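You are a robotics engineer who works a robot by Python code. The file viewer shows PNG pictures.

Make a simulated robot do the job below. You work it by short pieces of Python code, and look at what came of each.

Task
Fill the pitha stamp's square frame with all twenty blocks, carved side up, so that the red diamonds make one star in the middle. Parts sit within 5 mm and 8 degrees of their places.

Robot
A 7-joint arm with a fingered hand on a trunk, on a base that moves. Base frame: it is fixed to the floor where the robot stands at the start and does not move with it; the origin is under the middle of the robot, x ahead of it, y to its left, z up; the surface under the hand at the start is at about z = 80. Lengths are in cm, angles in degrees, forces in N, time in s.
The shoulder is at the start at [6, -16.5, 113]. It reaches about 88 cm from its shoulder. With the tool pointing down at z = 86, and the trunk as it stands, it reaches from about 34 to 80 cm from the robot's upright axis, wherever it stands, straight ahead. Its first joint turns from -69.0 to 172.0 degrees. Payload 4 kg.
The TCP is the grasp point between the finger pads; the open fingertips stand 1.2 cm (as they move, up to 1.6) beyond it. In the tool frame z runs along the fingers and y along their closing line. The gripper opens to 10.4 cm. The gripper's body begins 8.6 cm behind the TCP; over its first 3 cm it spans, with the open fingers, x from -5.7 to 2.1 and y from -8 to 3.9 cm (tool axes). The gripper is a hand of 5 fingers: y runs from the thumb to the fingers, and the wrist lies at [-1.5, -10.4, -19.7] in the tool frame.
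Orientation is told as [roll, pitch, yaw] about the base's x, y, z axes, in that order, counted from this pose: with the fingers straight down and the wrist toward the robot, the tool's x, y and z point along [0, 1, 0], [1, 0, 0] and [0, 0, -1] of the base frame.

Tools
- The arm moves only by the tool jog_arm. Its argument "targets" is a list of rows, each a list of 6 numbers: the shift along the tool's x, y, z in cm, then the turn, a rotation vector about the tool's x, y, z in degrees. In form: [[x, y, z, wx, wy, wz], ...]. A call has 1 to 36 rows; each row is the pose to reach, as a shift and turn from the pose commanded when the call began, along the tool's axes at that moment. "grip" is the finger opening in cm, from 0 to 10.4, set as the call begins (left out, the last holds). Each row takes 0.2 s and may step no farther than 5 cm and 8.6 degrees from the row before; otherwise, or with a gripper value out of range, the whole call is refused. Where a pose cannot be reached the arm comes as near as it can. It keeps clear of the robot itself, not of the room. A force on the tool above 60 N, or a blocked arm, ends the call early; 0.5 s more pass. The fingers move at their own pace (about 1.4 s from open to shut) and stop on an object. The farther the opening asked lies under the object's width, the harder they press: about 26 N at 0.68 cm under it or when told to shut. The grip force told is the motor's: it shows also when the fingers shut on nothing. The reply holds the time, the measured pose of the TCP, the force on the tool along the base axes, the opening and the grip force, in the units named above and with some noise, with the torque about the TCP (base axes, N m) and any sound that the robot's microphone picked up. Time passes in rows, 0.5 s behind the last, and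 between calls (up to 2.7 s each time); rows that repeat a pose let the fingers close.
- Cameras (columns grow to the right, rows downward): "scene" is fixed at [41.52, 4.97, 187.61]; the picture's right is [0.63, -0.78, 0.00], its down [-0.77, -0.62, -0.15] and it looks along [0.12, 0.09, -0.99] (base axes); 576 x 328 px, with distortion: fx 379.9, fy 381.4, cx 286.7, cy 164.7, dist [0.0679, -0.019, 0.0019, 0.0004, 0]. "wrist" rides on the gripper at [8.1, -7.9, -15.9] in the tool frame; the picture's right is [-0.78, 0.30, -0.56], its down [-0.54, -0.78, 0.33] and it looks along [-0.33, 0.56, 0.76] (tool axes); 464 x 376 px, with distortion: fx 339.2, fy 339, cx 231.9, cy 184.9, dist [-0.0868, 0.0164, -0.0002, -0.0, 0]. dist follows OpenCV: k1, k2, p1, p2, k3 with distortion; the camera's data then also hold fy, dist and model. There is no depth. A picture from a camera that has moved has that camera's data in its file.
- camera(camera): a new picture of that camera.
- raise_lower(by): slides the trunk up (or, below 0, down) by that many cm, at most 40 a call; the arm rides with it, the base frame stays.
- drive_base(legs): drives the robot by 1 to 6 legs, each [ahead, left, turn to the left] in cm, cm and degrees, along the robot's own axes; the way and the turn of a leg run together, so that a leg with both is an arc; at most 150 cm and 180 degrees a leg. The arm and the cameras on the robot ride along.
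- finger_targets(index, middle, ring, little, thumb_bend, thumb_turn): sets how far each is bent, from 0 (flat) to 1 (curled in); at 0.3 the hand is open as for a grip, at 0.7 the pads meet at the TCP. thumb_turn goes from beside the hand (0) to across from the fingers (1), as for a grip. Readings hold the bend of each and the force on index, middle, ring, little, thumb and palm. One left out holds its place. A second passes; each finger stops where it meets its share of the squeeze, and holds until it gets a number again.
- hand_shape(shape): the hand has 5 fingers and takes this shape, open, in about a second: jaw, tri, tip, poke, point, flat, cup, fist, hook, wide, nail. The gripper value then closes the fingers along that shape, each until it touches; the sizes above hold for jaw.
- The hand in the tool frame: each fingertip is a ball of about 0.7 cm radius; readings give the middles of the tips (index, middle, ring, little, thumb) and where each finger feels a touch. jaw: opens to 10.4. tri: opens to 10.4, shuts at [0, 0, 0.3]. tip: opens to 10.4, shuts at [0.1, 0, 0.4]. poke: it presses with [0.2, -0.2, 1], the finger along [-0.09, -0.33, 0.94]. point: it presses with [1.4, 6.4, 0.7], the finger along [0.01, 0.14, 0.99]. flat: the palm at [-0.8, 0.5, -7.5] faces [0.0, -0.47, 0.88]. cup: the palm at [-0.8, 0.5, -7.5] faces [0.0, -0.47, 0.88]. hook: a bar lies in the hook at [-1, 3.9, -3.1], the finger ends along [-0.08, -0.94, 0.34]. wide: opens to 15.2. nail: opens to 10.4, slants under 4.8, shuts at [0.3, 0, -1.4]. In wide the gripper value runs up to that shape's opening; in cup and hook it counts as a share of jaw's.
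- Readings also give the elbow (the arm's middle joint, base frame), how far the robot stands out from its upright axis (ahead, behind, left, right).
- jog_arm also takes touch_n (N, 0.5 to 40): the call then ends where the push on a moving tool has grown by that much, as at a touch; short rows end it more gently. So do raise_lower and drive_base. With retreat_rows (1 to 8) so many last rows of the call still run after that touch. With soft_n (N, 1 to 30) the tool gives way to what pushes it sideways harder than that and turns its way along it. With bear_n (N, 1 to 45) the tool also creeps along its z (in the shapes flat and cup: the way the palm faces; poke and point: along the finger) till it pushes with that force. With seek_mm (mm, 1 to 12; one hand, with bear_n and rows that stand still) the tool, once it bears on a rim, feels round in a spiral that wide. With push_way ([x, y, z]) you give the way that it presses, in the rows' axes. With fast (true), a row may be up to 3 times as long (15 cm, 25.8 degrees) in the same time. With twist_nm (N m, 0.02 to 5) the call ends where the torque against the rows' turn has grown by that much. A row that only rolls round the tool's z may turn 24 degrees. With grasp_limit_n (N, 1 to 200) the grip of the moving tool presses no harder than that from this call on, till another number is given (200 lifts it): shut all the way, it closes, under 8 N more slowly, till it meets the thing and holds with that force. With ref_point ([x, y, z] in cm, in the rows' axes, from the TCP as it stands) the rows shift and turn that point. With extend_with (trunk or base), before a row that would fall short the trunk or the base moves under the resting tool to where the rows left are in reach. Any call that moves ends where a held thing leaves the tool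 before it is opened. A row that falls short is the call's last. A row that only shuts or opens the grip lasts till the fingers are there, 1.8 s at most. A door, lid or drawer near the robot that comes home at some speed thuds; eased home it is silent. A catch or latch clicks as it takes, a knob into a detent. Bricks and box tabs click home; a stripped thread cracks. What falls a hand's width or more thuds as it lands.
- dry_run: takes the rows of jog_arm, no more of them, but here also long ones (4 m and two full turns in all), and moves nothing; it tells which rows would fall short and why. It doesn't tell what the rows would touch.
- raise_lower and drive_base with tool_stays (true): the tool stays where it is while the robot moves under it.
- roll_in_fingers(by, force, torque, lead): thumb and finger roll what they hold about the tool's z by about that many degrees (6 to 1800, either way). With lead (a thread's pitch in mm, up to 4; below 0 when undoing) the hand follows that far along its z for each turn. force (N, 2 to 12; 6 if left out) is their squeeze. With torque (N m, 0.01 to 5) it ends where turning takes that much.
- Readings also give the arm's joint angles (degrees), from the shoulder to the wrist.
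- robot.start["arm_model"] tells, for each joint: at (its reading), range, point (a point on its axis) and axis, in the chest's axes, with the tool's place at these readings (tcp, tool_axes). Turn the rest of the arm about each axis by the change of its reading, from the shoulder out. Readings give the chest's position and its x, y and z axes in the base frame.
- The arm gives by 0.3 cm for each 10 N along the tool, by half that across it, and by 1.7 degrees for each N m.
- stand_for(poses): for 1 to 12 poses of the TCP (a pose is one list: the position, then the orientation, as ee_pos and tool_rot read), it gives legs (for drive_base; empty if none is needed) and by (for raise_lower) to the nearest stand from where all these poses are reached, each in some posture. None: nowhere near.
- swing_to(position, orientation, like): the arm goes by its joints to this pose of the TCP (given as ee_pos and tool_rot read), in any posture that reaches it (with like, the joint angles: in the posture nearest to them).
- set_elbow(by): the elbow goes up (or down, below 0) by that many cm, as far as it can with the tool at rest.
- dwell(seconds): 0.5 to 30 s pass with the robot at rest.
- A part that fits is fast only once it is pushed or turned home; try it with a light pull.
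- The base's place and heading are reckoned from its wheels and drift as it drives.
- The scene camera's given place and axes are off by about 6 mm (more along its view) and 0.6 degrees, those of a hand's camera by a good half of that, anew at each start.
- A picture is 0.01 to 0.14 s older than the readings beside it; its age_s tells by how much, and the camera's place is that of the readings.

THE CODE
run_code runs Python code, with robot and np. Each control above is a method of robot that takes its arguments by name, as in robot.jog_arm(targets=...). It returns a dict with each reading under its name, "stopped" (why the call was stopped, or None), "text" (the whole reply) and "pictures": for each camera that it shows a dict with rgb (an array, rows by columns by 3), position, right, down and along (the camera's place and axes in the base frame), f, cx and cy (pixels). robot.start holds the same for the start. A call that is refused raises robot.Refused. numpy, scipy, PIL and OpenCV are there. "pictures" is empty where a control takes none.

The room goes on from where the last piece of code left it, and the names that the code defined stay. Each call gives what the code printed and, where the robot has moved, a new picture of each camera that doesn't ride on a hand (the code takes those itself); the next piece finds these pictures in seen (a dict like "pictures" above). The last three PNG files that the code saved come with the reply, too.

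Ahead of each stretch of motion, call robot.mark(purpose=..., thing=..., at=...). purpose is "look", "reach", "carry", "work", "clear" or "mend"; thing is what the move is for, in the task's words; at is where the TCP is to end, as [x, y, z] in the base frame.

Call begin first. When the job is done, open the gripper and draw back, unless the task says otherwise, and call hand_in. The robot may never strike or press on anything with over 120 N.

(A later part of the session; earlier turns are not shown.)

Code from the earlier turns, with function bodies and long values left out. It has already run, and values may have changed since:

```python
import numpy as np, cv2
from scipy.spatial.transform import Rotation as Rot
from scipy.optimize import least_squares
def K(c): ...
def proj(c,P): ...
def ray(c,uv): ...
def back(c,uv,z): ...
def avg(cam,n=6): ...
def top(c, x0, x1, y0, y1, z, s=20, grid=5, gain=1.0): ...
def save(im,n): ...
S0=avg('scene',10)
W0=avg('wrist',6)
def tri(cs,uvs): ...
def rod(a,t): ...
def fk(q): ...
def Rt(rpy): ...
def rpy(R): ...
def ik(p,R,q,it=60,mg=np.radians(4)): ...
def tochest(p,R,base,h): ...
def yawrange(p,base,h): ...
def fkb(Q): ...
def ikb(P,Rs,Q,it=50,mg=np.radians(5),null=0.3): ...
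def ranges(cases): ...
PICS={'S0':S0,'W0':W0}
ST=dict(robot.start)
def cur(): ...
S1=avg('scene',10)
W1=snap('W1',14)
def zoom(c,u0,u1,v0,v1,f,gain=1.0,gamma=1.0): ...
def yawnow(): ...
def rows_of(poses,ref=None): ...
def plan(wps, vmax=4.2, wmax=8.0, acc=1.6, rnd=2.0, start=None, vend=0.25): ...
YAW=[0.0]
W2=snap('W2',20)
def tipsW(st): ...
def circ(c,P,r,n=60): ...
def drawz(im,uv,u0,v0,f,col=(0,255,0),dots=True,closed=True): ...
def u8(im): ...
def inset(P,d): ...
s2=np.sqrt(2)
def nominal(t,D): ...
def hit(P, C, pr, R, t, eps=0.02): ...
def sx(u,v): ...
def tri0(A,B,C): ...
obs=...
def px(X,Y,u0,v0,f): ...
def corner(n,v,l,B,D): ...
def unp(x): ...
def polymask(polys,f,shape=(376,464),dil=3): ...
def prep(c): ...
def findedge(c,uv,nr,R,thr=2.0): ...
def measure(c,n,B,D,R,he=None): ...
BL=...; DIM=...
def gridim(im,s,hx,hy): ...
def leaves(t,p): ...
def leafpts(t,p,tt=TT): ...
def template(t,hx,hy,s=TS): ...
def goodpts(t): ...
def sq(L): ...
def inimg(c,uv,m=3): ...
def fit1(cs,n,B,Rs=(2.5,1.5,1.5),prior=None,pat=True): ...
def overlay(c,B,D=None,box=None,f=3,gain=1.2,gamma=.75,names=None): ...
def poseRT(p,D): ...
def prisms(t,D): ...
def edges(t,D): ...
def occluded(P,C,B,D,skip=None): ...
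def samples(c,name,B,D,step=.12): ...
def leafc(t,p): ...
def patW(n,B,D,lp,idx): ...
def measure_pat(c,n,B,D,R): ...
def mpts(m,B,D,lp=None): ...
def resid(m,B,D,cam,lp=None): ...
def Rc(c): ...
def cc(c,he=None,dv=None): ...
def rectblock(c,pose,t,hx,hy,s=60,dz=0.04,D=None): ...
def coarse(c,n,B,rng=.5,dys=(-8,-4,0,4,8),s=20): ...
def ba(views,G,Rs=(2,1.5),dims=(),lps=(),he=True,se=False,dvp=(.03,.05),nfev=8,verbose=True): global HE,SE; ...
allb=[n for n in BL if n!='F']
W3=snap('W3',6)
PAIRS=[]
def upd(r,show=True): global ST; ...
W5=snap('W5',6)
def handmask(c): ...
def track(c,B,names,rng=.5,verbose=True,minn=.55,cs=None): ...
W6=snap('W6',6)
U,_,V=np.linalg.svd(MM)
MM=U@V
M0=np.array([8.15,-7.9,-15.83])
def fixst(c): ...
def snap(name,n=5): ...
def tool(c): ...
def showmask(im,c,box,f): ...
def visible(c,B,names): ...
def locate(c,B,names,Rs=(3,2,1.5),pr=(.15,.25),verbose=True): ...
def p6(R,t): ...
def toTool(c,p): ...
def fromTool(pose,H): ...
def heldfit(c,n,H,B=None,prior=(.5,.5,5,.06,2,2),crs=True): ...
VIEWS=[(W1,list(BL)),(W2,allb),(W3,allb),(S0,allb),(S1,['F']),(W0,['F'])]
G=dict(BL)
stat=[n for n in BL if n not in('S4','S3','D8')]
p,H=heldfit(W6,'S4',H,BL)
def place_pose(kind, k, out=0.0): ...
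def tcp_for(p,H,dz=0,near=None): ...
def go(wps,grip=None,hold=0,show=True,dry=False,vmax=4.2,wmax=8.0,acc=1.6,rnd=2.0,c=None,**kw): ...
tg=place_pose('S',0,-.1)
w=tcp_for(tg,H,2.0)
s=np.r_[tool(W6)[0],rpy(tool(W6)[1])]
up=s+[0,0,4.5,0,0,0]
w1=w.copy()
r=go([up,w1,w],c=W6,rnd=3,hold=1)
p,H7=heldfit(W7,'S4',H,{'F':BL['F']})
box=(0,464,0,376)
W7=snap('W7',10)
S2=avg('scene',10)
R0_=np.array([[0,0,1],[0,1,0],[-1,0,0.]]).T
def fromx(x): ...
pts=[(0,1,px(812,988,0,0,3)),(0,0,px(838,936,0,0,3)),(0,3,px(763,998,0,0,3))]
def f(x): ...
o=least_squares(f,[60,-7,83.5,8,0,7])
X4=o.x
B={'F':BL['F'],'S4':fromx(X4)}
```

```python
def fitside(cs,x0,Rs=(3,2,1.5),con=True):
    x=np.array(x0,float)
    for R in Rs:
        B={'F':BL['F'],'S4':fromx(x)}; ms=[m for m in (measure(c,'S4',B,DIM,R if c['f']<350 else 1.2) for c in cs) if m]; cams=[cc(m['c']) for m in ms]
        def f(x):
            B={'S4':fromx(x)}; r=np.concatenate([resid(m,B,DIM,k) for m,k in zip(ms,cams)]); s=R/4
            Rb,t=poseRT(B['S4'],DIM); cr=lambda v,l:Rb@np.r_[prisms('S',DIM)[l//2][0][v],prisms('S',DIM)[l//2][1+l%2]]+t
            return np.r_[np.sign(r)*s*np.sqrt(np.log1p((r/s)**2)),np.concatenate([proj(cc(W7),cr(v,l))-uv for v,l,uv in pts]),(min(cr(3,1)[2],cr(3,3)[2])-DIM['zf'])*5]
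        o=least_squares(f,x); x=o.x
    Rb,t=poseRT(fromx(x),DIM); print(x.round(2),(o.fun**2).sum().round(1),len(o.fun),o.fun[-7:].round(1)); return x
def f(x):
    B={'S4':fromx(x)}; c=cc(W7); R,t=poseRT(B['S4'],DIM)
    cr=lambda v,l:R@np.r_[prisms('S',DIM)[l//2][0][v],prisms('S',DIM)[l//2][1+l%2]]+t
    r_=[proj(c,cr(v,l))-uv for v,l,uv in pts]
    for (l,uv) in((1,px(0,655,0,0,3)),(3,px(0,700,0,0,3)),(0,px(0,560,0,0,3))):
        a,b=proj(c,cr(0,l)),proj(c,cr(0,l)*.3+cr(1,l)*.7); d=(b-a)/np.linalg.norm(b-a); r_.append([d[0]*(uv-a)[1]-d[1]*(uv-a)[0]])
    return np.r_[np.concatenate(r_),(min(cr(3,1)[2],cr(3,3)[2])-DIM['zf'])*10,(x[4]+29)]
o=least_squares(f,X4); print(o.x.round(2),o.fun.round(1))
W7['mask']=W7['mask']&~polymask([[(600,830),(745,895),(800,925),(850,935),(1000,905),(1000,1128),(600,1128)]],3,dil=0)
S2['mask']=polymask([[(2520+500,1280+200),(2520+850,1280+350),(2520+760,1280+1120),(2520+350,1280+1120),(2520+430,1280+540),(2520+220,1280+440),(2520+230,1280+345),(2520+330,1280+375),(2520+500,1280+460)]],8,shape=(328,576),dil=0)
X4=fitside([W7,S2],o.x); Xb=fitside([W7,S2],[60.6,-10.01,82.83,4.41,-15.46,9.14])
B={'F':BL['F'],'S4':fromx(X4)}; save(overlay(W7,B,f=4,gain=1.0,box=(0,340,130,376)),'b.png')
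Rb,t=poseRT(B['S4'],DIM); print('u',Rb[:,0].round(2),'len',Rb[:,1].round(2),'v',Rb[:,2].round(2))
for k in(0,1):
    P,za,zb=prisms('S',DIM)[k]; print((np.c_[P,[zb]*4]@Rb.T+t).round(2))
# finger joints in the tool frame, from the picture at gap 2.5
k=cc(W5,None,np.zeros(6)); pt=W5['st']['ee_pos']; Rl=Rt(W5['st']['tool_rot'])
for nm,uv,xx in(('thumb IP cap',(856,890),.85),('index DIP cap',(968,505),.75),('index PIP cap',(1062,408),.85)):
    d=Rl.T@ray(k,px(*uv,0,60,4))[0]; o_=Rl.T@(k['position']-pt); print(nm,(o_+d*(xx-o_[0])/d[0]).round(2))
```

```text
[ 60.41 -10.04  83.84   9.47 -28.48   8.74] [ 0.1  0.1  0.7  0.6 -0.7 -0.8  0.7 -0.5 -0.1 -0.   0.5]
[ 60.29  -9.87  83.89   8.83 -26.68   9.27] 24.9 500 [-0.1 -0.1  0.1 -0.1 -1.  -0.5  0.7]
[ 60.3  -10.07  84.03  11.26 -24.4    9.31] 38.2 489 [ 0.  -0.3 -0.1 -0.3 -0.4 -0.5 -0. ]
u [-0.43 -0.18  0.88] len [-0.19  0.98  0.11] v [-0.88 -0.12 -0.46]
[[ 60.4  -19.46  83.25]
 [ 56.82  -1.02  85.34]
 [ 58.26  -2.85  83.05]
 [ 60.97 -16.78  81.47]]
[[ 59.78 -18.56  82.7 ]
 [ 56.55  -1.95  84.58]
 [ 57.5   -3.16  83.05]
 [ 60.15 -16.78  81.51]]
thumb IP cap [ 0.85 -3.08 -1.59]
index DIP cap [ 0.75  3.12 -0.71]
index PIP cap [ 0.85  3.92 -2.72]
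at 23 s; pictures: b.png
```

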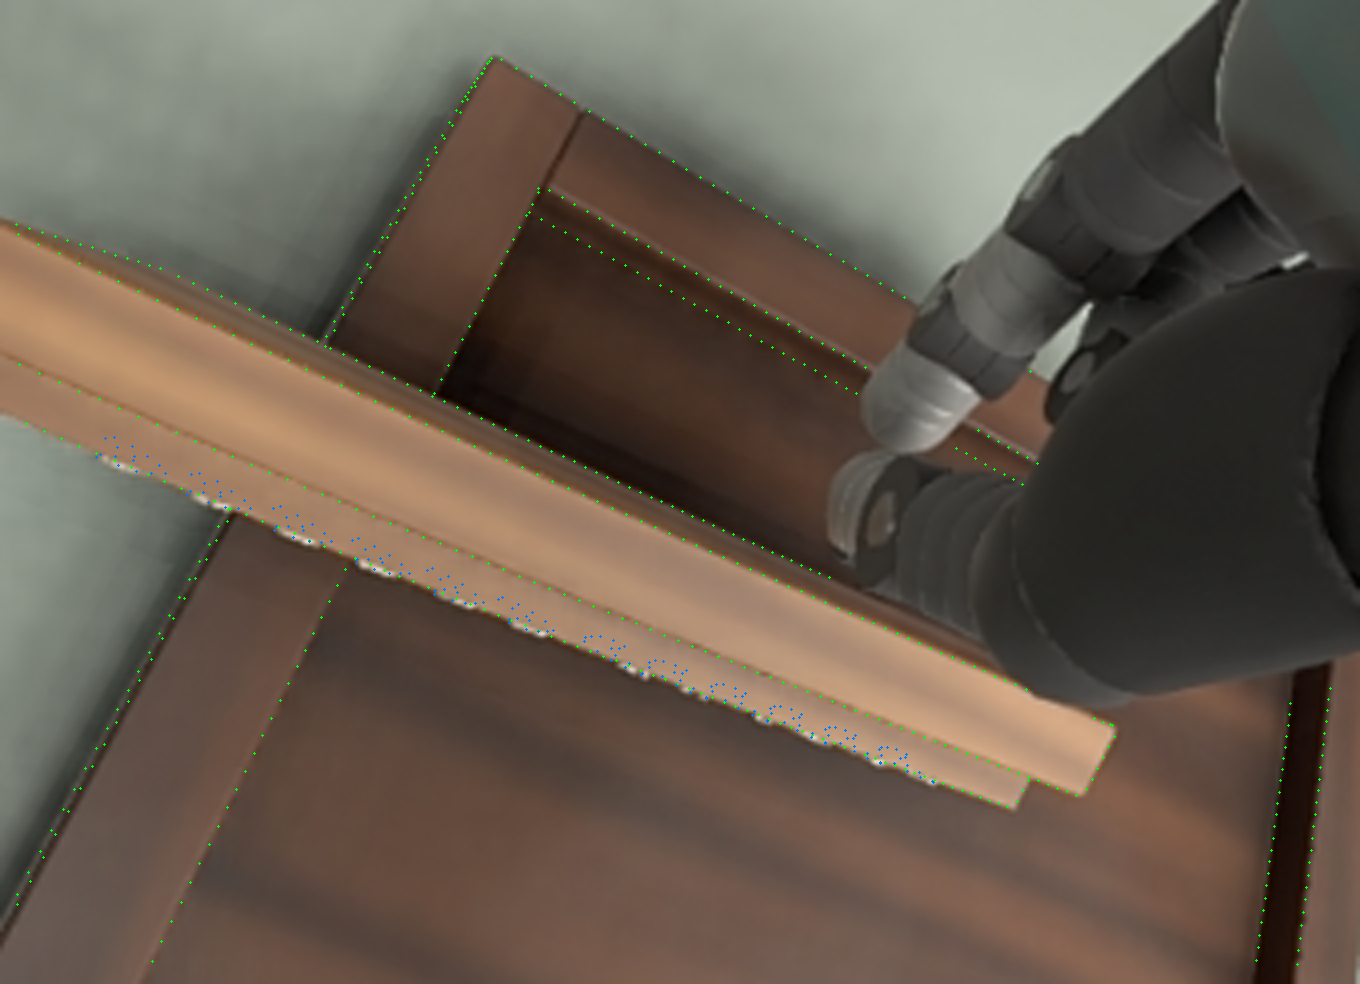

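```python
Rb,t=poseRT(fromx(X4),DIM); u_,l_,v_=Rb.T
sk=np.radians(8); yt=-v_*np.cos(sk)+u_*np.sin(sk); Rg=np.c_[l_,yt,np.cross(l_,yt)]; print(rpy(Rg))
Pc=t+u_*.47+v_*1.02; PIN=np.array([.07,-.08,.33]); pg=Pc-Rg@PIN
g=np.r_[pg,rpy(Rg)]; pre=np.r_[pg-Rg[:,2]*2.2,rpy(Rg)]; w0=np.r_[pre[0]-.3,pre[1],88.3,rpy(Rg)*.8]
print(g,pre,'thumb',pg+Rg@[0,-2.25,.27])
Hs=(Rg.T@Rb,Rg.T@(t-pg))
def tilted(th,xf,lift):
    # strip in the frame, inner lower edge on the floor at frame-x xf, underside th degrees off flat
    Rf,tf=poseRT(BL['F'],DIM); R=Rf@rod([0,1,0],np.radians(-th)); e=tf+Rf@[xf,0,lift]; return p6(R,e-R@[-1.155,0,0])
wf=tcp_for(tilted(41,0,0),Hs,near=0); print(wf,'index',wf[:3]+Rt(wf[3:])@[.1,1.5,.39],'dip',wf[:3]+Rt(wf[3:])@[0,2.9,-.8])
go([w0,pre,g],c=W7,dry=True)
go([g,g+[0,0,3,0,0,0],wf+[0,0,3,0,0,0],wf],c=W7,dry=True)
```

```text
[  7.76615682 -35.15197903   6.51915176]
[ 59.08341824 -10.20375644  84.14496855   7.76615682 -35.15197903
   6.51915176] [ 57.87025977 -10.6416107   85.92725084   7.76615682 -35.15197903
   6.51915176] thumb [ 57.4045388  -10.35888644  82.6308026 ]
[ 5.69921818e+01 -1.68500647e+01  8.33713153e+01 -7.95138670e-16
  4.10000000e+01  7.35302611e+00] index [ 57.84837943 -16.63874861  82.09288999] dip [ 59.68337213 -16.50278348  82.07251175]
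8 every row is in reach

18 every row is in reach
at 23 s; pictures: scene
```

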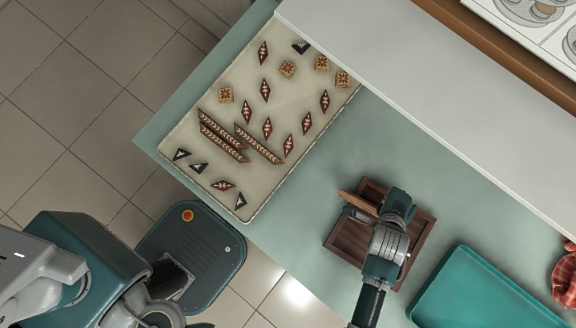

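```python
robot.mark(purpose='mend',thing='border strip block',at=[float(v) for v in g[:3].round(1)])
r=go([w0,pre],c=W7,grip=2.9,rnd=1.2,hold=1)
W8=snap('W8',8); B={'F':BL['F'],'S4':fromx(X4)}; locate(W8,B,['F','S4']); print(tool(W8)[0],rpy(tool(W8)[1]))
p,q=fit1([W8],'S4',B,prior=(.3,.3,3,.3,3,3)); print(p,B['S4'],q)
box=(0,464,0,376); save(showmask(overlay(W8,B,box=box,f=3,gain=1.3),W8,box,3),'a.png')
```

```text
t 26.1 pos [58.04, -10.68, 85.89] rot [7.8, -35.1, 6.7] F [0.2, -0.6, 0.3] gap 2.82 gf 0.0 ff [0.0, 0.1] tips [[0.0, 2.14, 0.4], [0.0, -2.3, 0.31]] touch None cam [  8.19  -7.98 -15.72] stop None 
   rows 8 q [-21.6, 54.7, 19.7, 107.1, 81.3, -23.7, -18.9] elbow [6.9, -16.63, 94.75] chest z 113.05 [0.0, 0.0]
loc ['F', 'S4'] dv [ 0.06  0.12  0.16 -0.22  0.52  0.32] n 660 med 0.18
[ 58.09103218 -10.58826393  85.95568992] [  7.31437056 -34.61253211   7.15757751]
[  60.28919453   -9.87555019 -155.87527304   83.87727292  165.6617616
  -62.0509685 ] [  60.28943938   -9.86863678 -156.95906539   83.89112925  166.42005256
  -61.92992252] (473, 0.17)
at 26 s; pictures: scene, a.png
```

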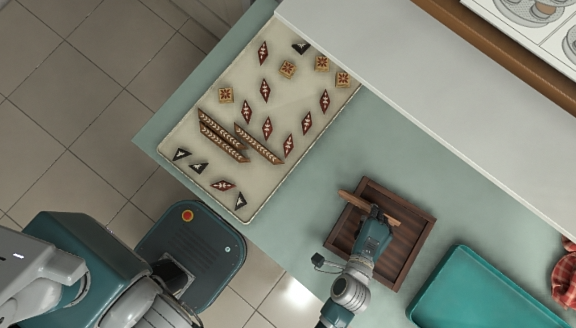

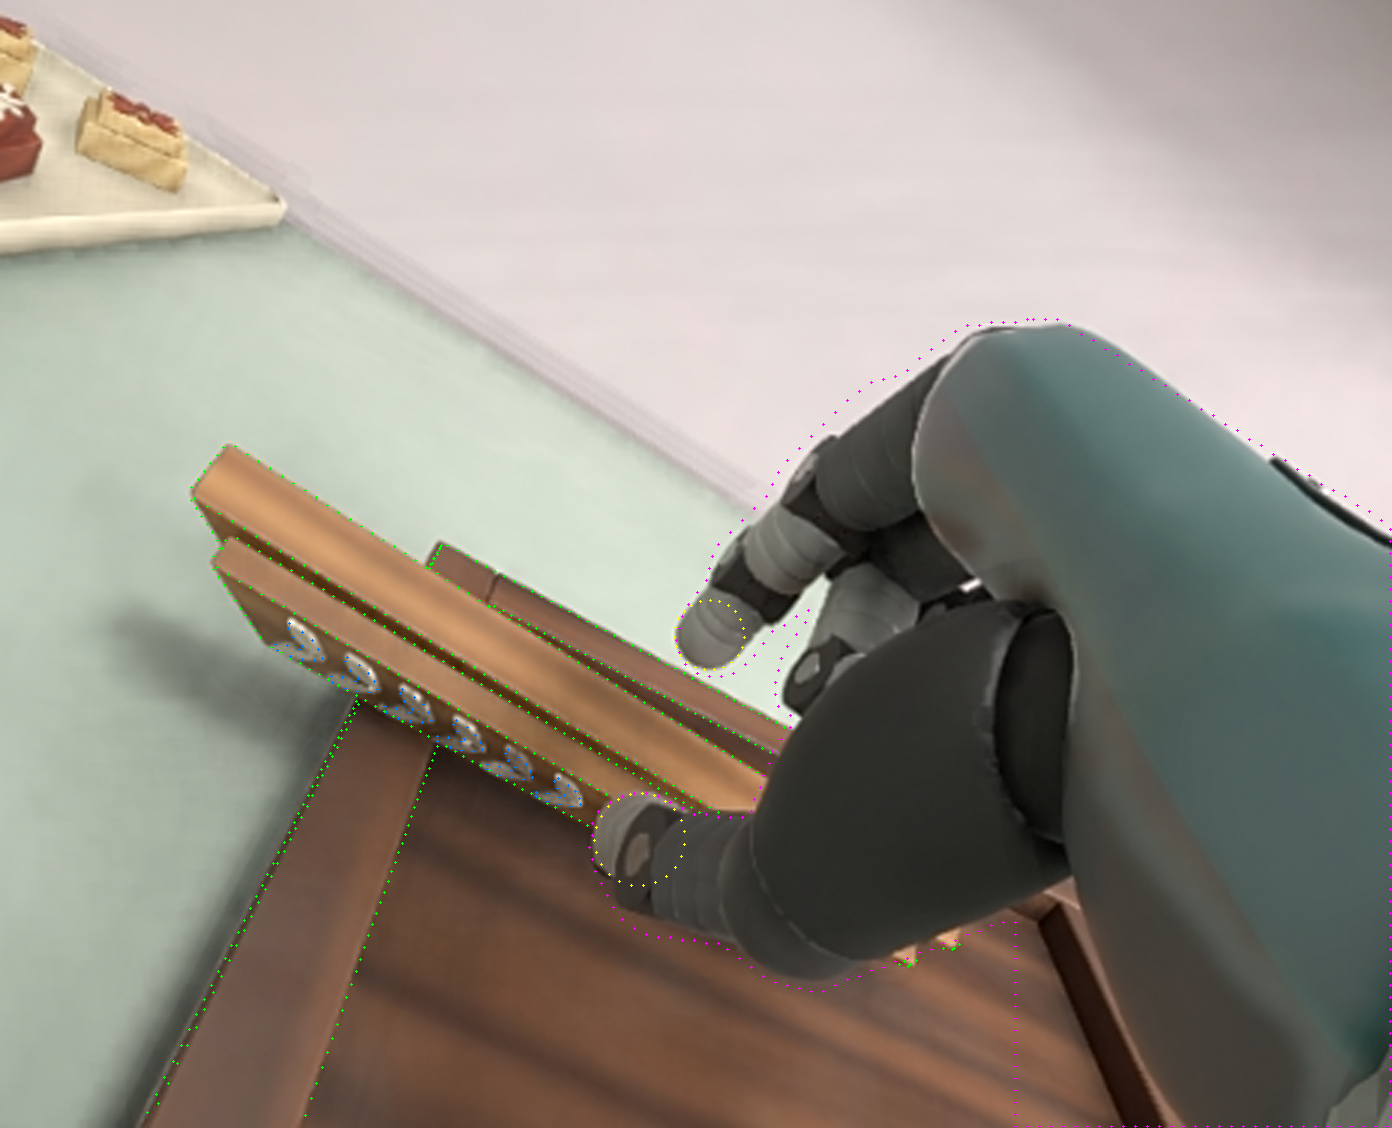

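```python
r=go([g],c=W8,touch_n=3,hold=0)
r=upd(robot.jog_arm(targets=[[0]*6],grip=0,grasp_limit_n=5))
W9=snap('W9',8); B={'F':BL['F'],'S4':fromx(X4)}; locate(W9,B,['F']); print(tool(W9)[0],rpy(tool(W9)[1]))
def fit6(c,n,p,B=None,Rs=(4,2.5,1.5,1.5),prior=(.3,.3,.3,4,4,4)):
    B=dict(B or {}); R0,t0=poseRT(p,DIM); x=np.zeros(6); k=cc(c)
    mk=lambda x:p6(Rot.from_rotvec(np.radians(x[3:])).as_matrix()@R0,t0+x[:3])
    for R in Rs:
        B[n]=mk(x); ms=[m for m in (measure(c,n,B,DIM,R),measure_pat(c,n,B,DIM,R)) if m and len(m['w'])>3]
        def f(x):
            r=np.concatenate([resid(m,{n:mk(x)},DIM,k) for m in ms]); s=R/4; return np.r_[np.sign(r)*s*np.sqrt(np.log1p((r/s)**2)),x/np.array(prior)*1.2]
        o=least_squares(f,x); x=o.x
    print('fit6',n,x.round(2),len(o.fun),np.median(np.abs(o.fun)).round(2)); return mk(x)
p=fit6(W9,'S4',B['S4'],B); Hs=toTool(W9,p); print(Hs[0].round(2),Hs[1].round(2))
def inblock(c,p):
    R,t=poseRT(p,DIM); pt,Rl=tool(c); T=pt+np.array(c['st']['fingertips'])[[0,4]]@Rl.T; return ((T-t)@R).round(2)
print(inblock(W9,p))
box=(0,340,100,376); save(showmask(overlay(W9,{**B,'S4':p},box=box,f=4,gain=1.3),W9,box,4),'a.png')
```

```text
t 27.9 pos [59.15, -10.23, 84.18] rot [8.1, -35.5, 6.0] F [-0.2, -0.5, 0.9] gap 2.82 gf 0.0 ff [0.0, 0.2] tips [[0.0, 2.14, 0.4], [0.0, -2.3, 0.31]] touch None cam [  8.1   -8.01 -15.82] stop None 
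   rows 2 q [-18.3, 53.5, 15.5, 104.6, 80.9, -22.0, -20.3] elbow [7.7, -16.2, 93.63] chest z 113.05 [0.0, 0.0]
t 28.9 pos [59.1, -10.15, 84.17] rot [8.5, -35.8, 5.6] F [0.1, -0.6, 1.1] gap 2.25 gf 5.0 ff [3.3, 3.3] tips [[0.0, 1.61, 0.39], [0.0, -1.68, 0.25]] touch [[0.04, 1.14, 0.23], None, None, None, [-0.06, -1.16, 0.27]] cam [  7.97  -7.82 -15.77] stop None 
loc ['F'] dv [ 0.01 -0.01 -0.07 -0.03 -0.01  0.1 ] n 138 med 0.09
[ 59.242481   -10.28838015  84.06180922] [  8.39694811 -35.74792822   5.90153189]
fit6 S4 [ 0.19  0.01 -0.19  0.61 -0.4   1.09] 436 0.16
[[-0.01  1.   -0.02]
 [ 0.14 -0.02 -0.99]
 [-0.99 -0.01 -0.14]] [0.15 0.83 1.07]
[[ 0.78 -0.15 -0.67]
 [ 0.45 -0.09  2.6 ]]
at 29 s; pictures: scene, a.png
```

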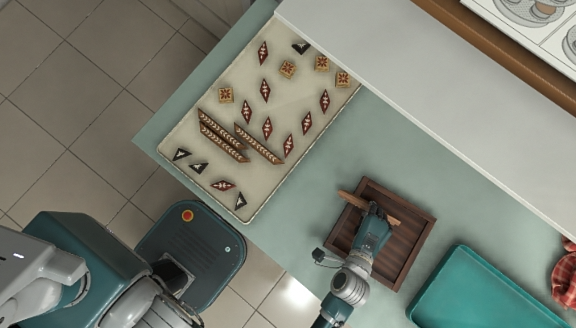

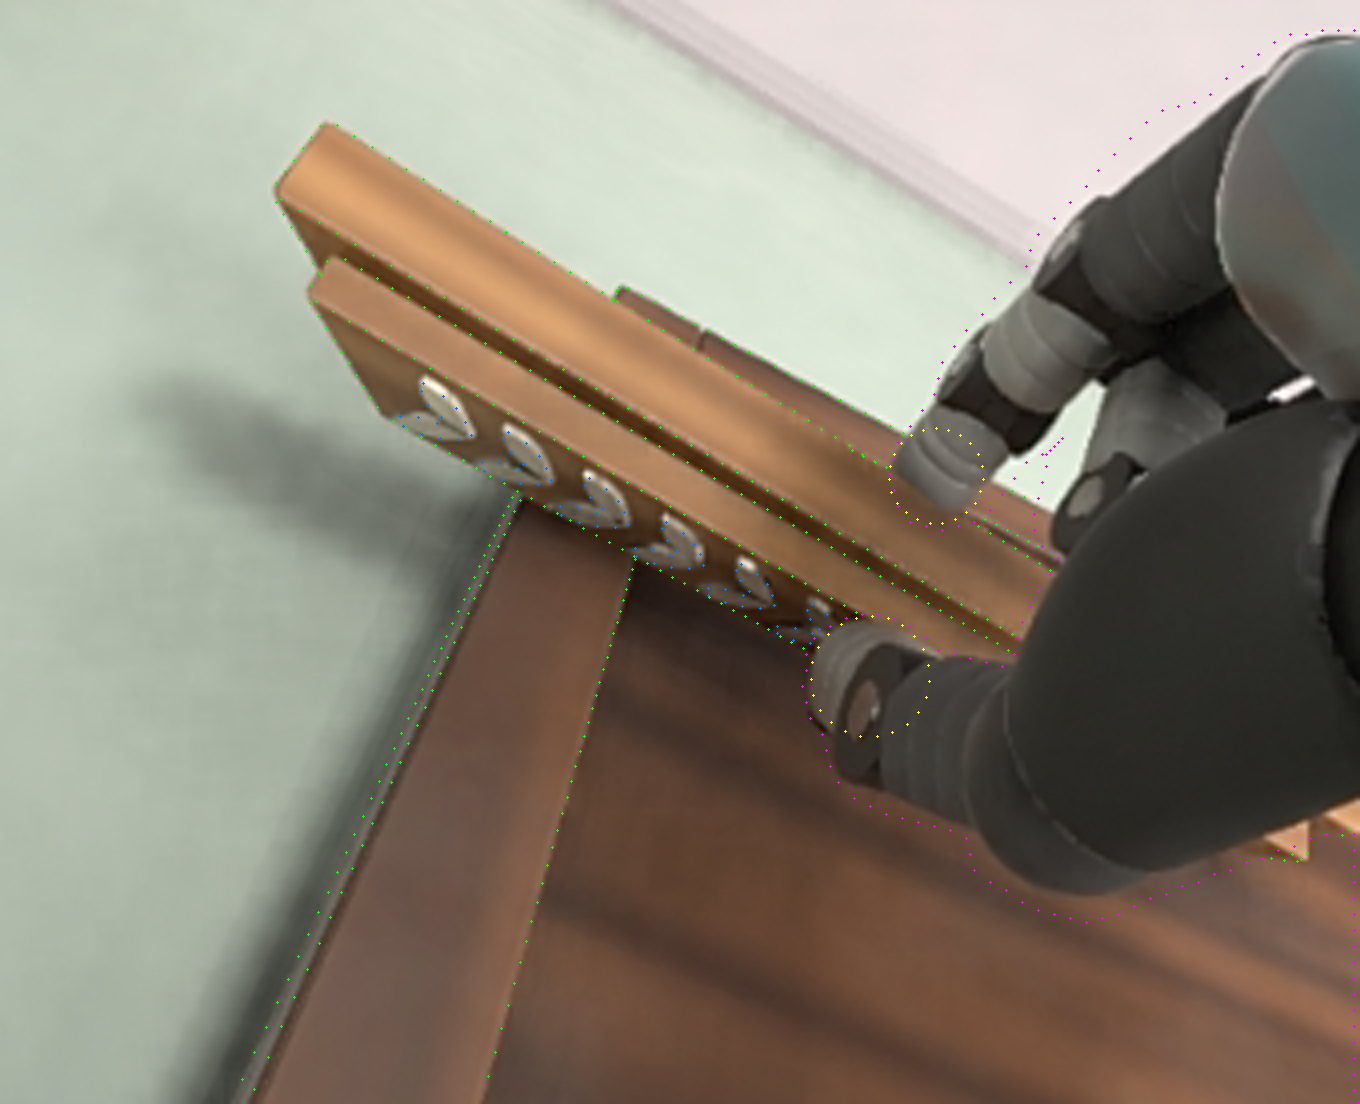

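```python
s=np.r_[tool(W9)[0],rpy(tool(W9)[1])]; wf=tcp_for(tilted(41,0,0),Hs,near=0); print(wf)
r=go([s+[0,0,2.0,0,0,0],np.r_[wf[:2],85.5,wf[3:]],wf+[0,0,.9,0,0,0]],c=W9,rnd=1.5)
W10=snap('W10',8); B={'F':BL['F'],'S4':fromTool(tool(W10),Hs)}; locate(W10,B,['F']); print(tool(W10)[0],rpy(tool(W10)[1]))
B['S4']=fromTool(tool(W10),Hs); p=fit6(W10,'S4',B['S4'],B); H10=toTool(W10,p); print(p.round(2),H10[0].round(2),H10[1].round(2)); print(inblock(W10,p))
box=(0,464,0,376); save(showmask(overlay(W10,{**B,'S4':p},box=box,f=3,gain=1.3),W10,box,3),'a.png')
```

```text
[ 57.10360992 -16.88357904  83.44828085  -1.7120767   40.70669126
   5.98876171]
t 32.0 pos [56.86, -16.78, 84.51] rot [-1.7, 40.8, 6.0] F [0.3, -0.4, -0.1] gap 2.22 gf 4.9 ff [3.5, 3.0] tips [[-0.02, 1.67, 0.29], [0.03, -1.77, 0.27]] touch [[0.02, 1.22, 0.36], None, None, None, [0.01, -1.12, 0.34]] cam [  8.09  -7.9  -15.78] stop None 
   rows 13 q [52.6, 53.3, -35.5, 66.8, 59.0, -104.5, -7.2] elbow [30.17, -14.85, 101.49] chest z 113.01 [120.0, -50.0]
loc ['F'] dv [-0.2   0.03 -0.04  0.04  0.14 -0.06] n 428 med 0.13
[ 56.64700437 -16.82211806  84.43595045] [-1.62899232 40.92163095  6.06925111]
fit6 S4 [-0.   -0.   -0.14 -1.29 -0.6  -0.23] 459 0.19
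[ 56.56 -16.71   8.27  82.95  -1.71 -41.21] [[ 0.    1.    0.  ]
 [ 0.14  0.   -0.99]
 [-0.99  0.   -0.14]] [0.15 0.91 1.17]
[[ 0.98 -0.17 -0.63]
 [ 0.53 -0.12  2.78]]
at 32 s; pictures: scene, a.png
```

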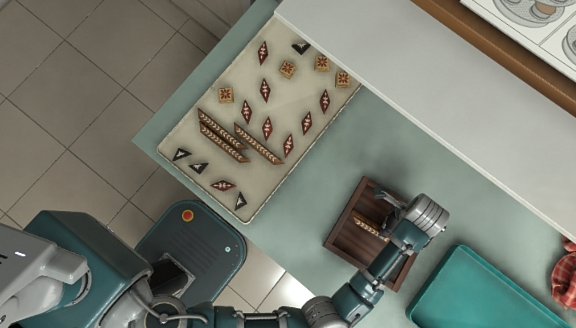

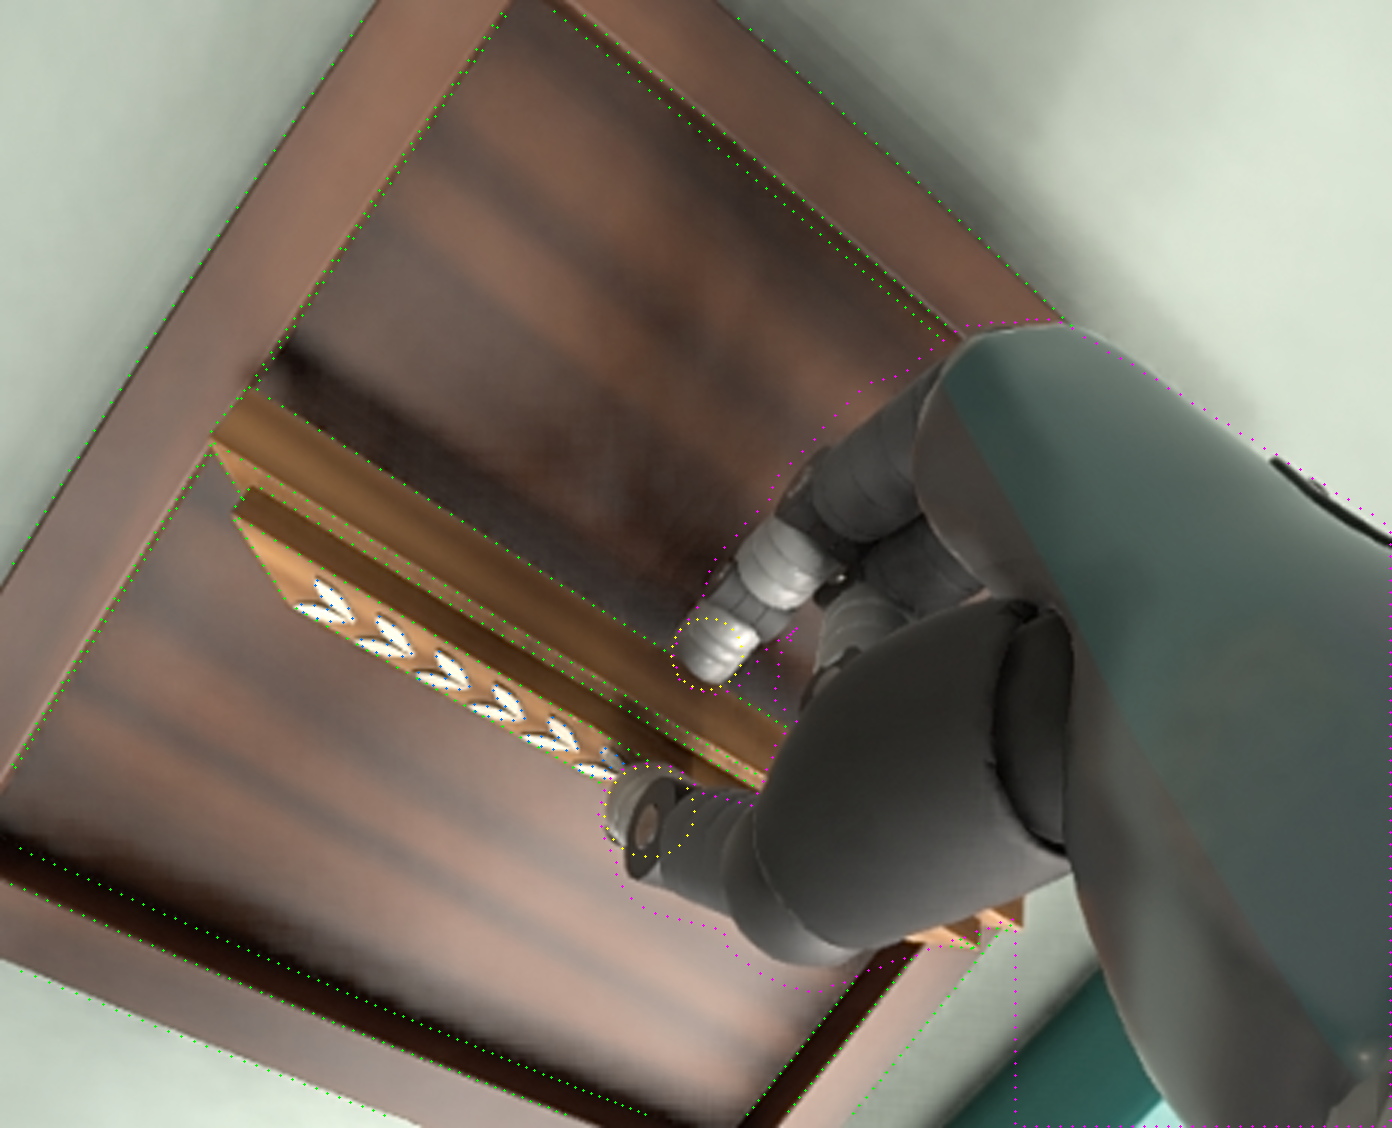

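```python
wf=tcp_for(tilted(40,-.4,0),H10,near=0); print(wf)
r=go([wf],c=W10,touch_n=2)
p_,R_=ST['cam'][0]-ST['cam'][1].T@MM@M0,ST['cam'][1].T@MM; s=np.r_[p_,rpy(R_)]
d=np.r_[np.cos(np.radians(7.35)),np.sin(np.radians(7.35)),0,0,0,0]
rows=rows_of([(s[:3]+d[:3]*a+[0,0,b],R_) for a,b in((.3,.1),(.7,.2),(1.1,.25),(1.4,.3),(1.5,.35))],(p_,R_))
r=upd(robot.jog_arm(targets=rows,grip=2.9))
W11=snap('W11',8); B={'F':BL['F'],'S4':np.array([56.9,-16.83,7.35])}; locate(W11,B,['F']); print(tool(W11)[0],rpy(tool(W11)[1]))
b=coarse(W11,'S4',B,rng=1.0); print(b); B['S4']=b[1]; B.update(track(W11,B,['S4']))
box=(0,464,0,376); save(showmask(overlay(W11,B,box=box,f=3,gain=1.3),W11,box,3),'a.png')
```

```text
[ 5.67631784e+01 -1.69621160e+01  8.35627095e+01  7.65679033e-02
  4.21530370e+01  7.39670086e+00]
t 32.9 pos [57.11, -16.92, 83.65] rot [-0.3, 41.9, 6.8] F [0.1, 0.0, 0.0] gap 2.22 gf 5.1 ff [3.4, 3.2] tips [[-0.02, 1.67, 0.29], [0.03, -1.77, 0.27]] touch [[-0.02, 1.15, 0.31], None, None, None, [0.06, -1.15, 0.3]] cam [  8.13  -7.74 -15.55] stop None 
   rows 2 q [53.2, 52.0, -36.1, 63.4, 58.6, -104.2, -8.9] elbow [30.77, -14.39, 101.24] chest z 113.01 [120.0, -40.0]
t 34.3 pos [58.57, -16.78, 83.8] rot [-0.3, 41.9, 6.8] F [-1.0, 0.2, 1.0] gap 2.9 gf 0.1 ff [0.0, 0.0] tips [[0.05, 2.13, 0.33], [0.07, -2.18, 0.38]] touch None cam [  8.15  -7.78 -15.73] stop None 
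loc ['F'] dv [-0.19 -0.05  0.06  0.   -0.02 -0.  ] n 386 med 0.17
[ 58.40206003 -16.86756924  83.72825105] [-0.44154793 41.99439123  6.8551303 ]
(0.6748652381753688, array([ 56.40275428, -16.88240888,   6.01666667]))
S4 0.67 [ 56.51 -16.87   6.66] d [0.1  0.01 0.64] (369, 0.3)
at 34 s; pictures: scene, a.png
```

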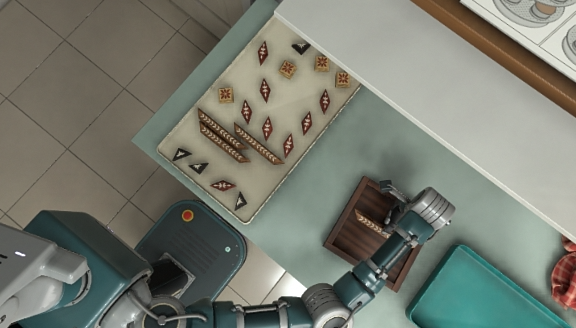

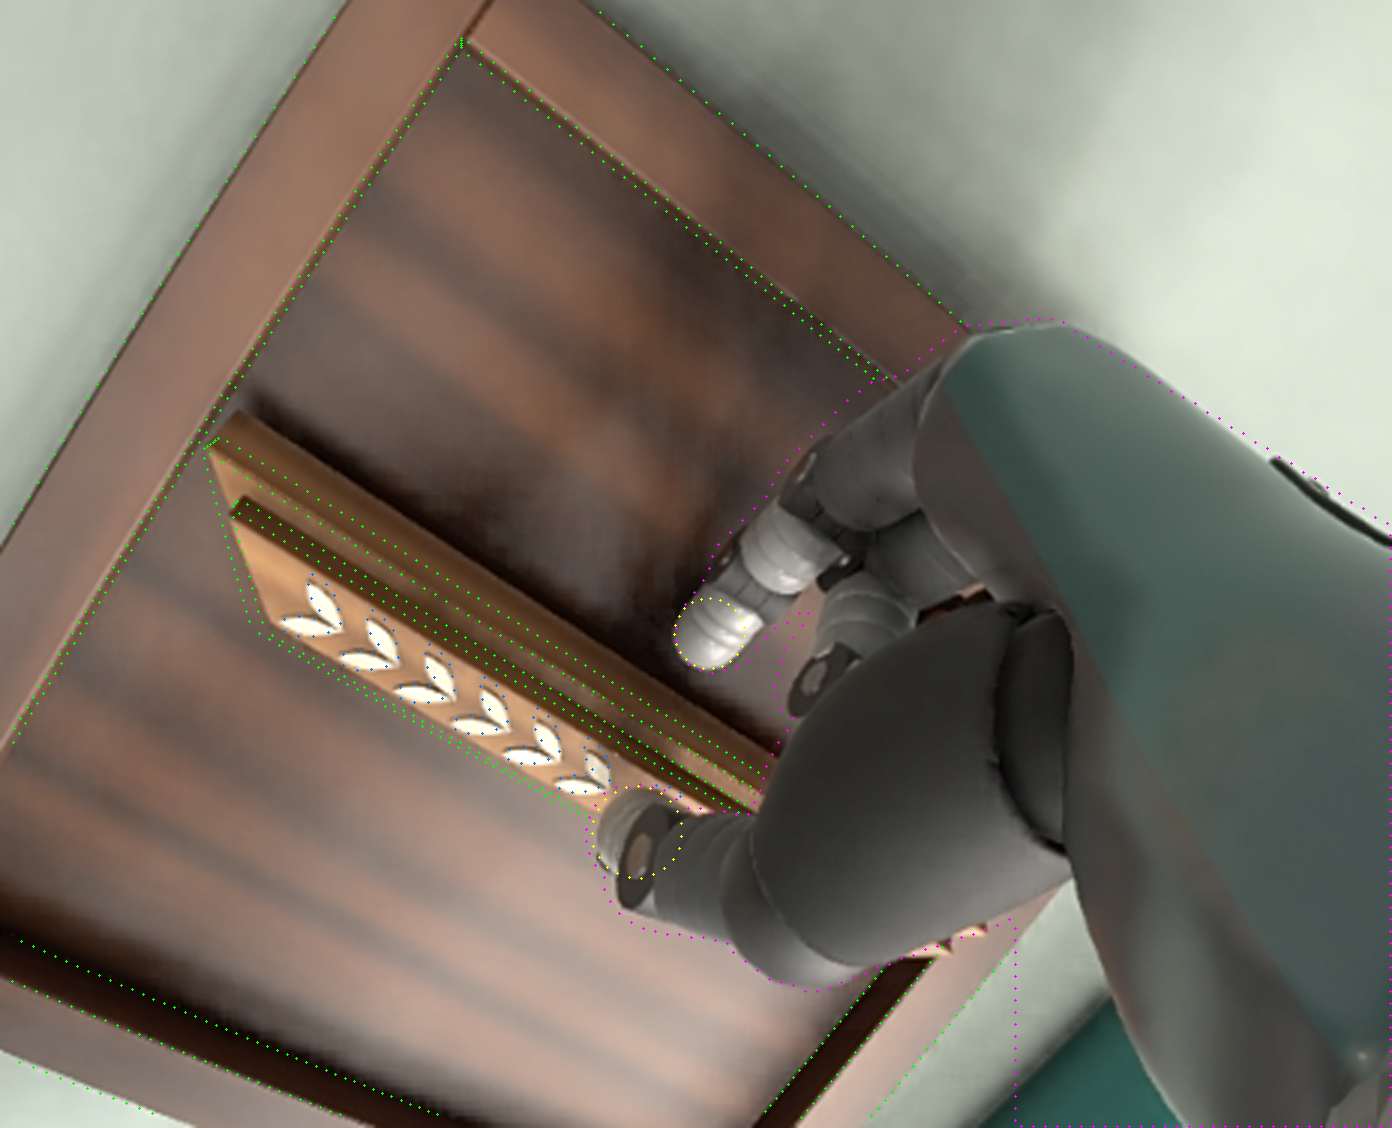

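```python
best=None
for th in(12,20,28):
    p0=tilted(th,-.4,0); Bt={'F':BL['F'],'S4':p0}; b=coarse(W11,'S4',Bt,rng=.5); print(th,b[0])
    p=fit6(W11,'S4',b[1],Bt,Rs=(5,4,2.5,1.5,1.5),prior=(.5,.5,.5,8,8,8)); print(p.round(2))
Rf,tf=poseRT(BL['F'],DIM); R,t=poseRT(p,DIM); P=prisms('S',DIM)[0][0]; print((((np.c_[P,[0]*4]@R.T+t)-tf)@Rf).round(2))
B['S4']=p; save(showmask(overlay(W11,B,box=box,f=3,gain=1.3),W11,box,3),'a.png'); save(overlay(W11,B,box=(270,370,280,360),f=10,gain=1.2),'b.png')
```

```text
12 0.7104742295556182
fit6 S4 [  0.44   0.03   0.15   1.23 -11.86  -0.05] 486 0.14
[ 5.733e+01 -1.682e+01  5.980e+00  8.173e+01 -2.000e-02 -2.392e+01]
20 0.7490356614937429
fit6 S4 [ 0.07 -0.06 -0.    0.41 -3.96 -0.06] 486 0.14
[ 57.33 -16.82   5.96  81.73  -0.   -23.98]
28 0.22189002804044203
fit6 S4 [ 0.04  0.36 -0.4  -5.69 -9.62  2.8 ] 241 0.16
[ 57.08 -16.43  13.42  81.48  -8.55 -36.54]
[[ 2.05 -8.94  1.96]
 [ 1.74  9.82 -0.3 ]
 [-0.07  7.33 -1.4 ]
 [ 0.17 -6.84  0.31]]
at 34 s; pictures: a.png, b.png
```

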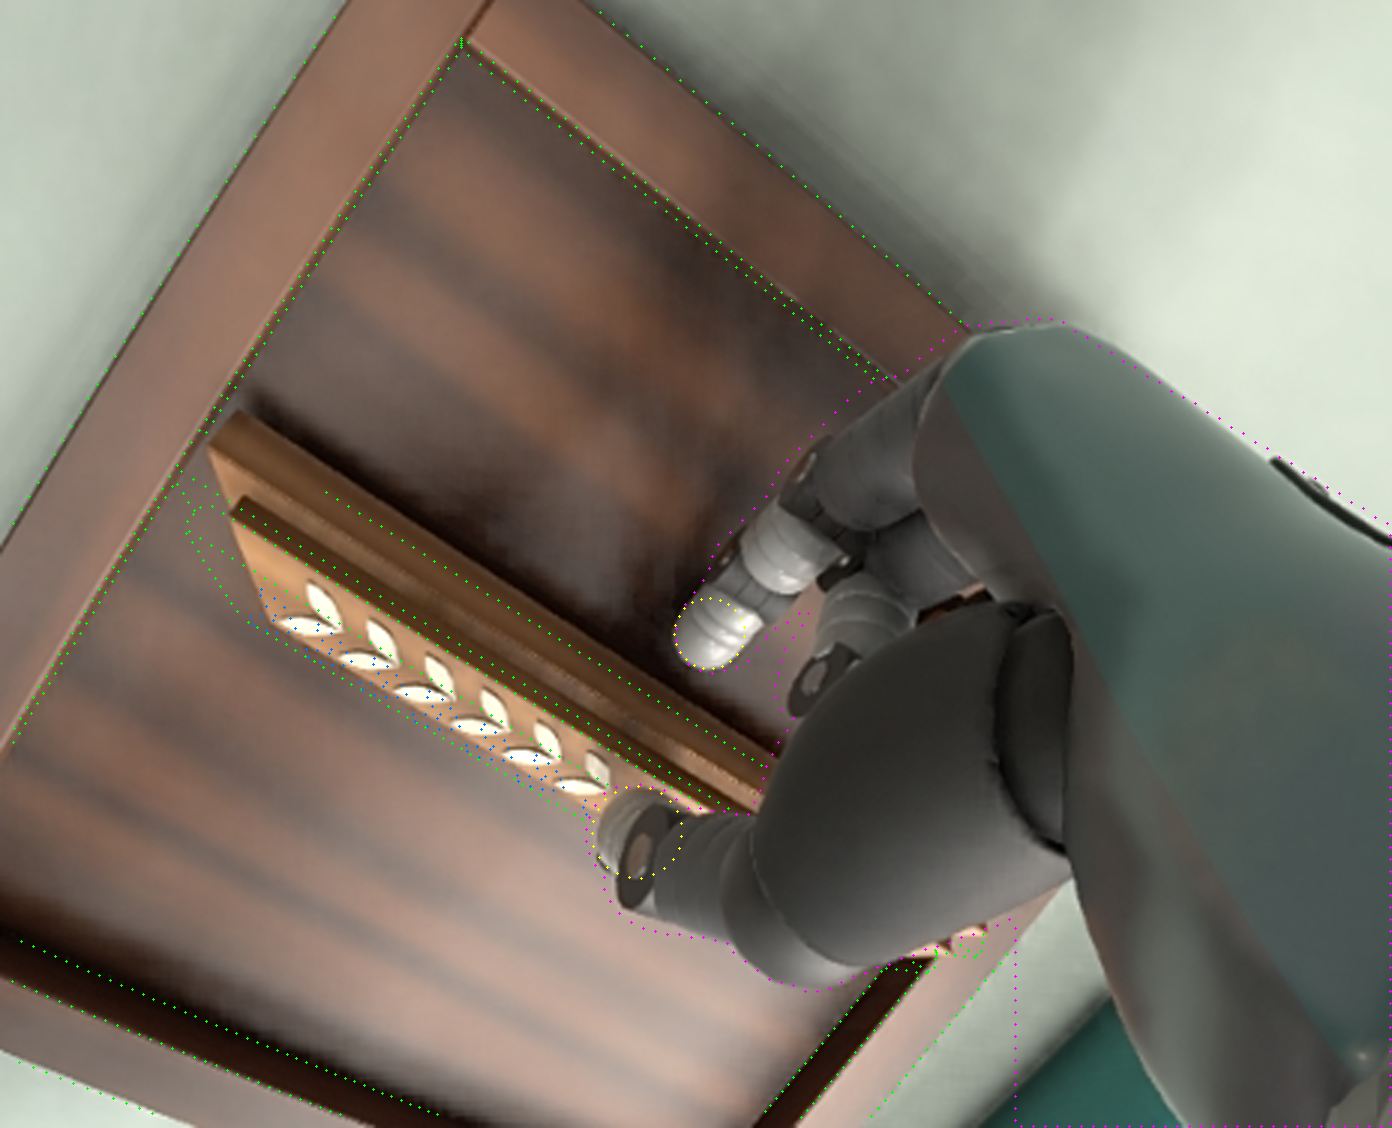

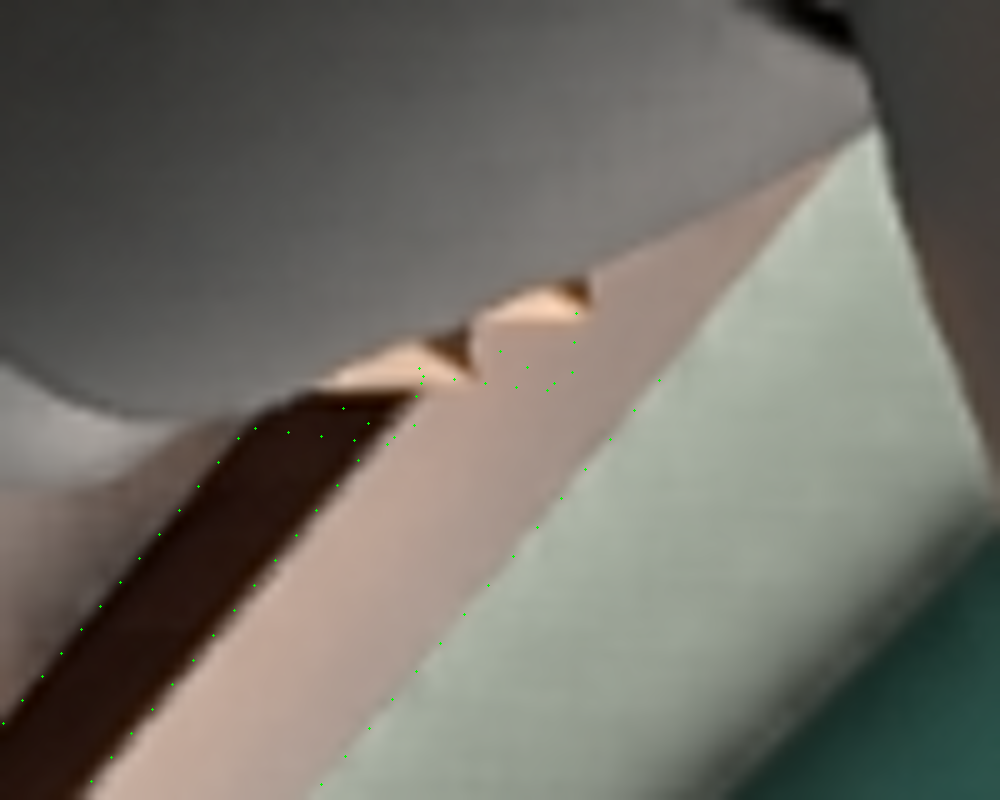

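```python
G['S4t']=np.array([57.33,-16.82,5.96,81.73,0,-23.98]); G['S4u']=fromTool(tool(W10),H10); G['S4v']=fromx(X4)
VIEWS=[(W1,[n for n in BL]),(W2,allb),(W3,allb),(S0,allb),(S1,['F']),(W0,['F']),(W7,['F','S4v']),(W8,['F','S4v','Q4']),(W10,['F','S4u']),(W11,['F','S4t'])]
sd,sl=ba(VIEWS,G,Rs=(3,2,1.5),dims=list(DIM),lps='DSQT',se=True,dvp=(.1,.12))
print(G['F'],G['S4t'].round(2),[c['dv'].round(2) for c in(W1,W2,W3,W7,W8,W10,W11)]); BL['F']=G['F'].copy()
Rf,tf=poseRT(BL['F'],DIM); R,t=poseRT(G['S4t'],DIM); P=prisms('S',DIM)[0][0]; print((((np.c_[P,[0]*4]@R.T+t)-tf)@Rf).round(2))
B={'F':G['F'],'S4':G['S4t']}; save(overlay(W11,B,box=(30,150,100,220),f=9,gain=1.3),'a.png'); save(overlay(W11,B,box=(270,370,280,360),f=10,gain=1.2),'b.png')
save(overlay(W10,B,names=['F'],f=3,gain=1.3),'c.png')
```

```text
HE [ 0.12  0.36  0.34  0.1   0.28 -0.02] SE [ 0.22  0.02 -0.41 -0.1  -0.36  0.28] {'a': 4.206, 'dl': 0.056, 'e': 0.388, 'h1': 1.354, 'h2': 0.699, 'w': 2.424, 'z0': 80.522, 'hp': 0.111, 'Li': 19.333, 'Lo': 22.748, 'zr': 82.295, 'zf': 81.166, 'zt': 80.291} med 0.112 tips [ 0.3  0.2 -1.   0.4  0.3  0.9  0.4 -1.4  0.5 -0.4 -0.  -0.7 -0.2  1.4]
HE [ 0.11  0.36  0.36  0.12  0.26 -0.04] SE [ 0.22 -0.01 -0.38 -0.08 -0.37  0.29] {'a': 4.205, 'dl': 0.056, 'e': 0.387, 'h1': 1.353, 'h2': 0.699, 'w': 2.423, 'z0': 80.506, 'hp': 0.111, 'Li': 19.323, 'Lo': 22.74, 'zr': 82.285, 'zf': 81.156, 'zt': 80.267} med 0.106 tips [ 0.3  0.2 -1.   0.5  0.3  0.9  0.4 -1.4  0.5 -0.4 -0.  -0.8 -0.2  1.3]
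HE [ 0.11  0.36  0.36  0.13  0.26 -0.04] SE [ 0.22 -0.02 -0.36 -0.07 -0.37  0.29] {'a': 4.204, 'dl': 0.056, 'e': 0.387, 'h1': 1.354, 'h2': 0.697, 'w': 2.424, 'z0': 80.505, 'hp': 0.111, 'Li': 19.316, 'Lo': 22.734, 'zr': 82.29, 'zf': 81.16, 'zt': 80.255} med 0.102 tips [ 0.3  0.2 -1.   0.5  0.3  0.9  0.4 -1.4  0.5 -0.4 -0.  -0.8 -0.2  1.3]
[ 56.32261211 -16.9426021    7.48136531] [ 5.749e+01 -1.688e+01  6.060e+00  8.155e+01  2.000e-02 -2.369e+01] [array([0.03, 0.01, 0.01, 0.  , 0.  , 0.04]), array([-0.05, -0.01, -0.  , -0.01, -0.03,  0.02]), array([ 0.05,  0.02, -0.  ,  0.05, -0.03, -0.05]), array([-0.04, -0.  ,  0.01, -0.05,  0.  ,  0.04]), array([ 0.06,  0.01,  0.01,  0.  ,  0.05, -0.  ]), array([-0.03,  0.03, -0.05,  0.03,  0.02, -0.04]), array([ 0.  , -0.04,  0.03, -0.02,  0.  ,  0.01])]
[[ 1.99 -9.58  0.85]
 [ 2.46  9.35  0.86]
 [ 0.28  7.09 -0.07]
 [-0.07 -7.21 -0.08]]
at 34 s; pictures: a.png, b.png, c.png
```

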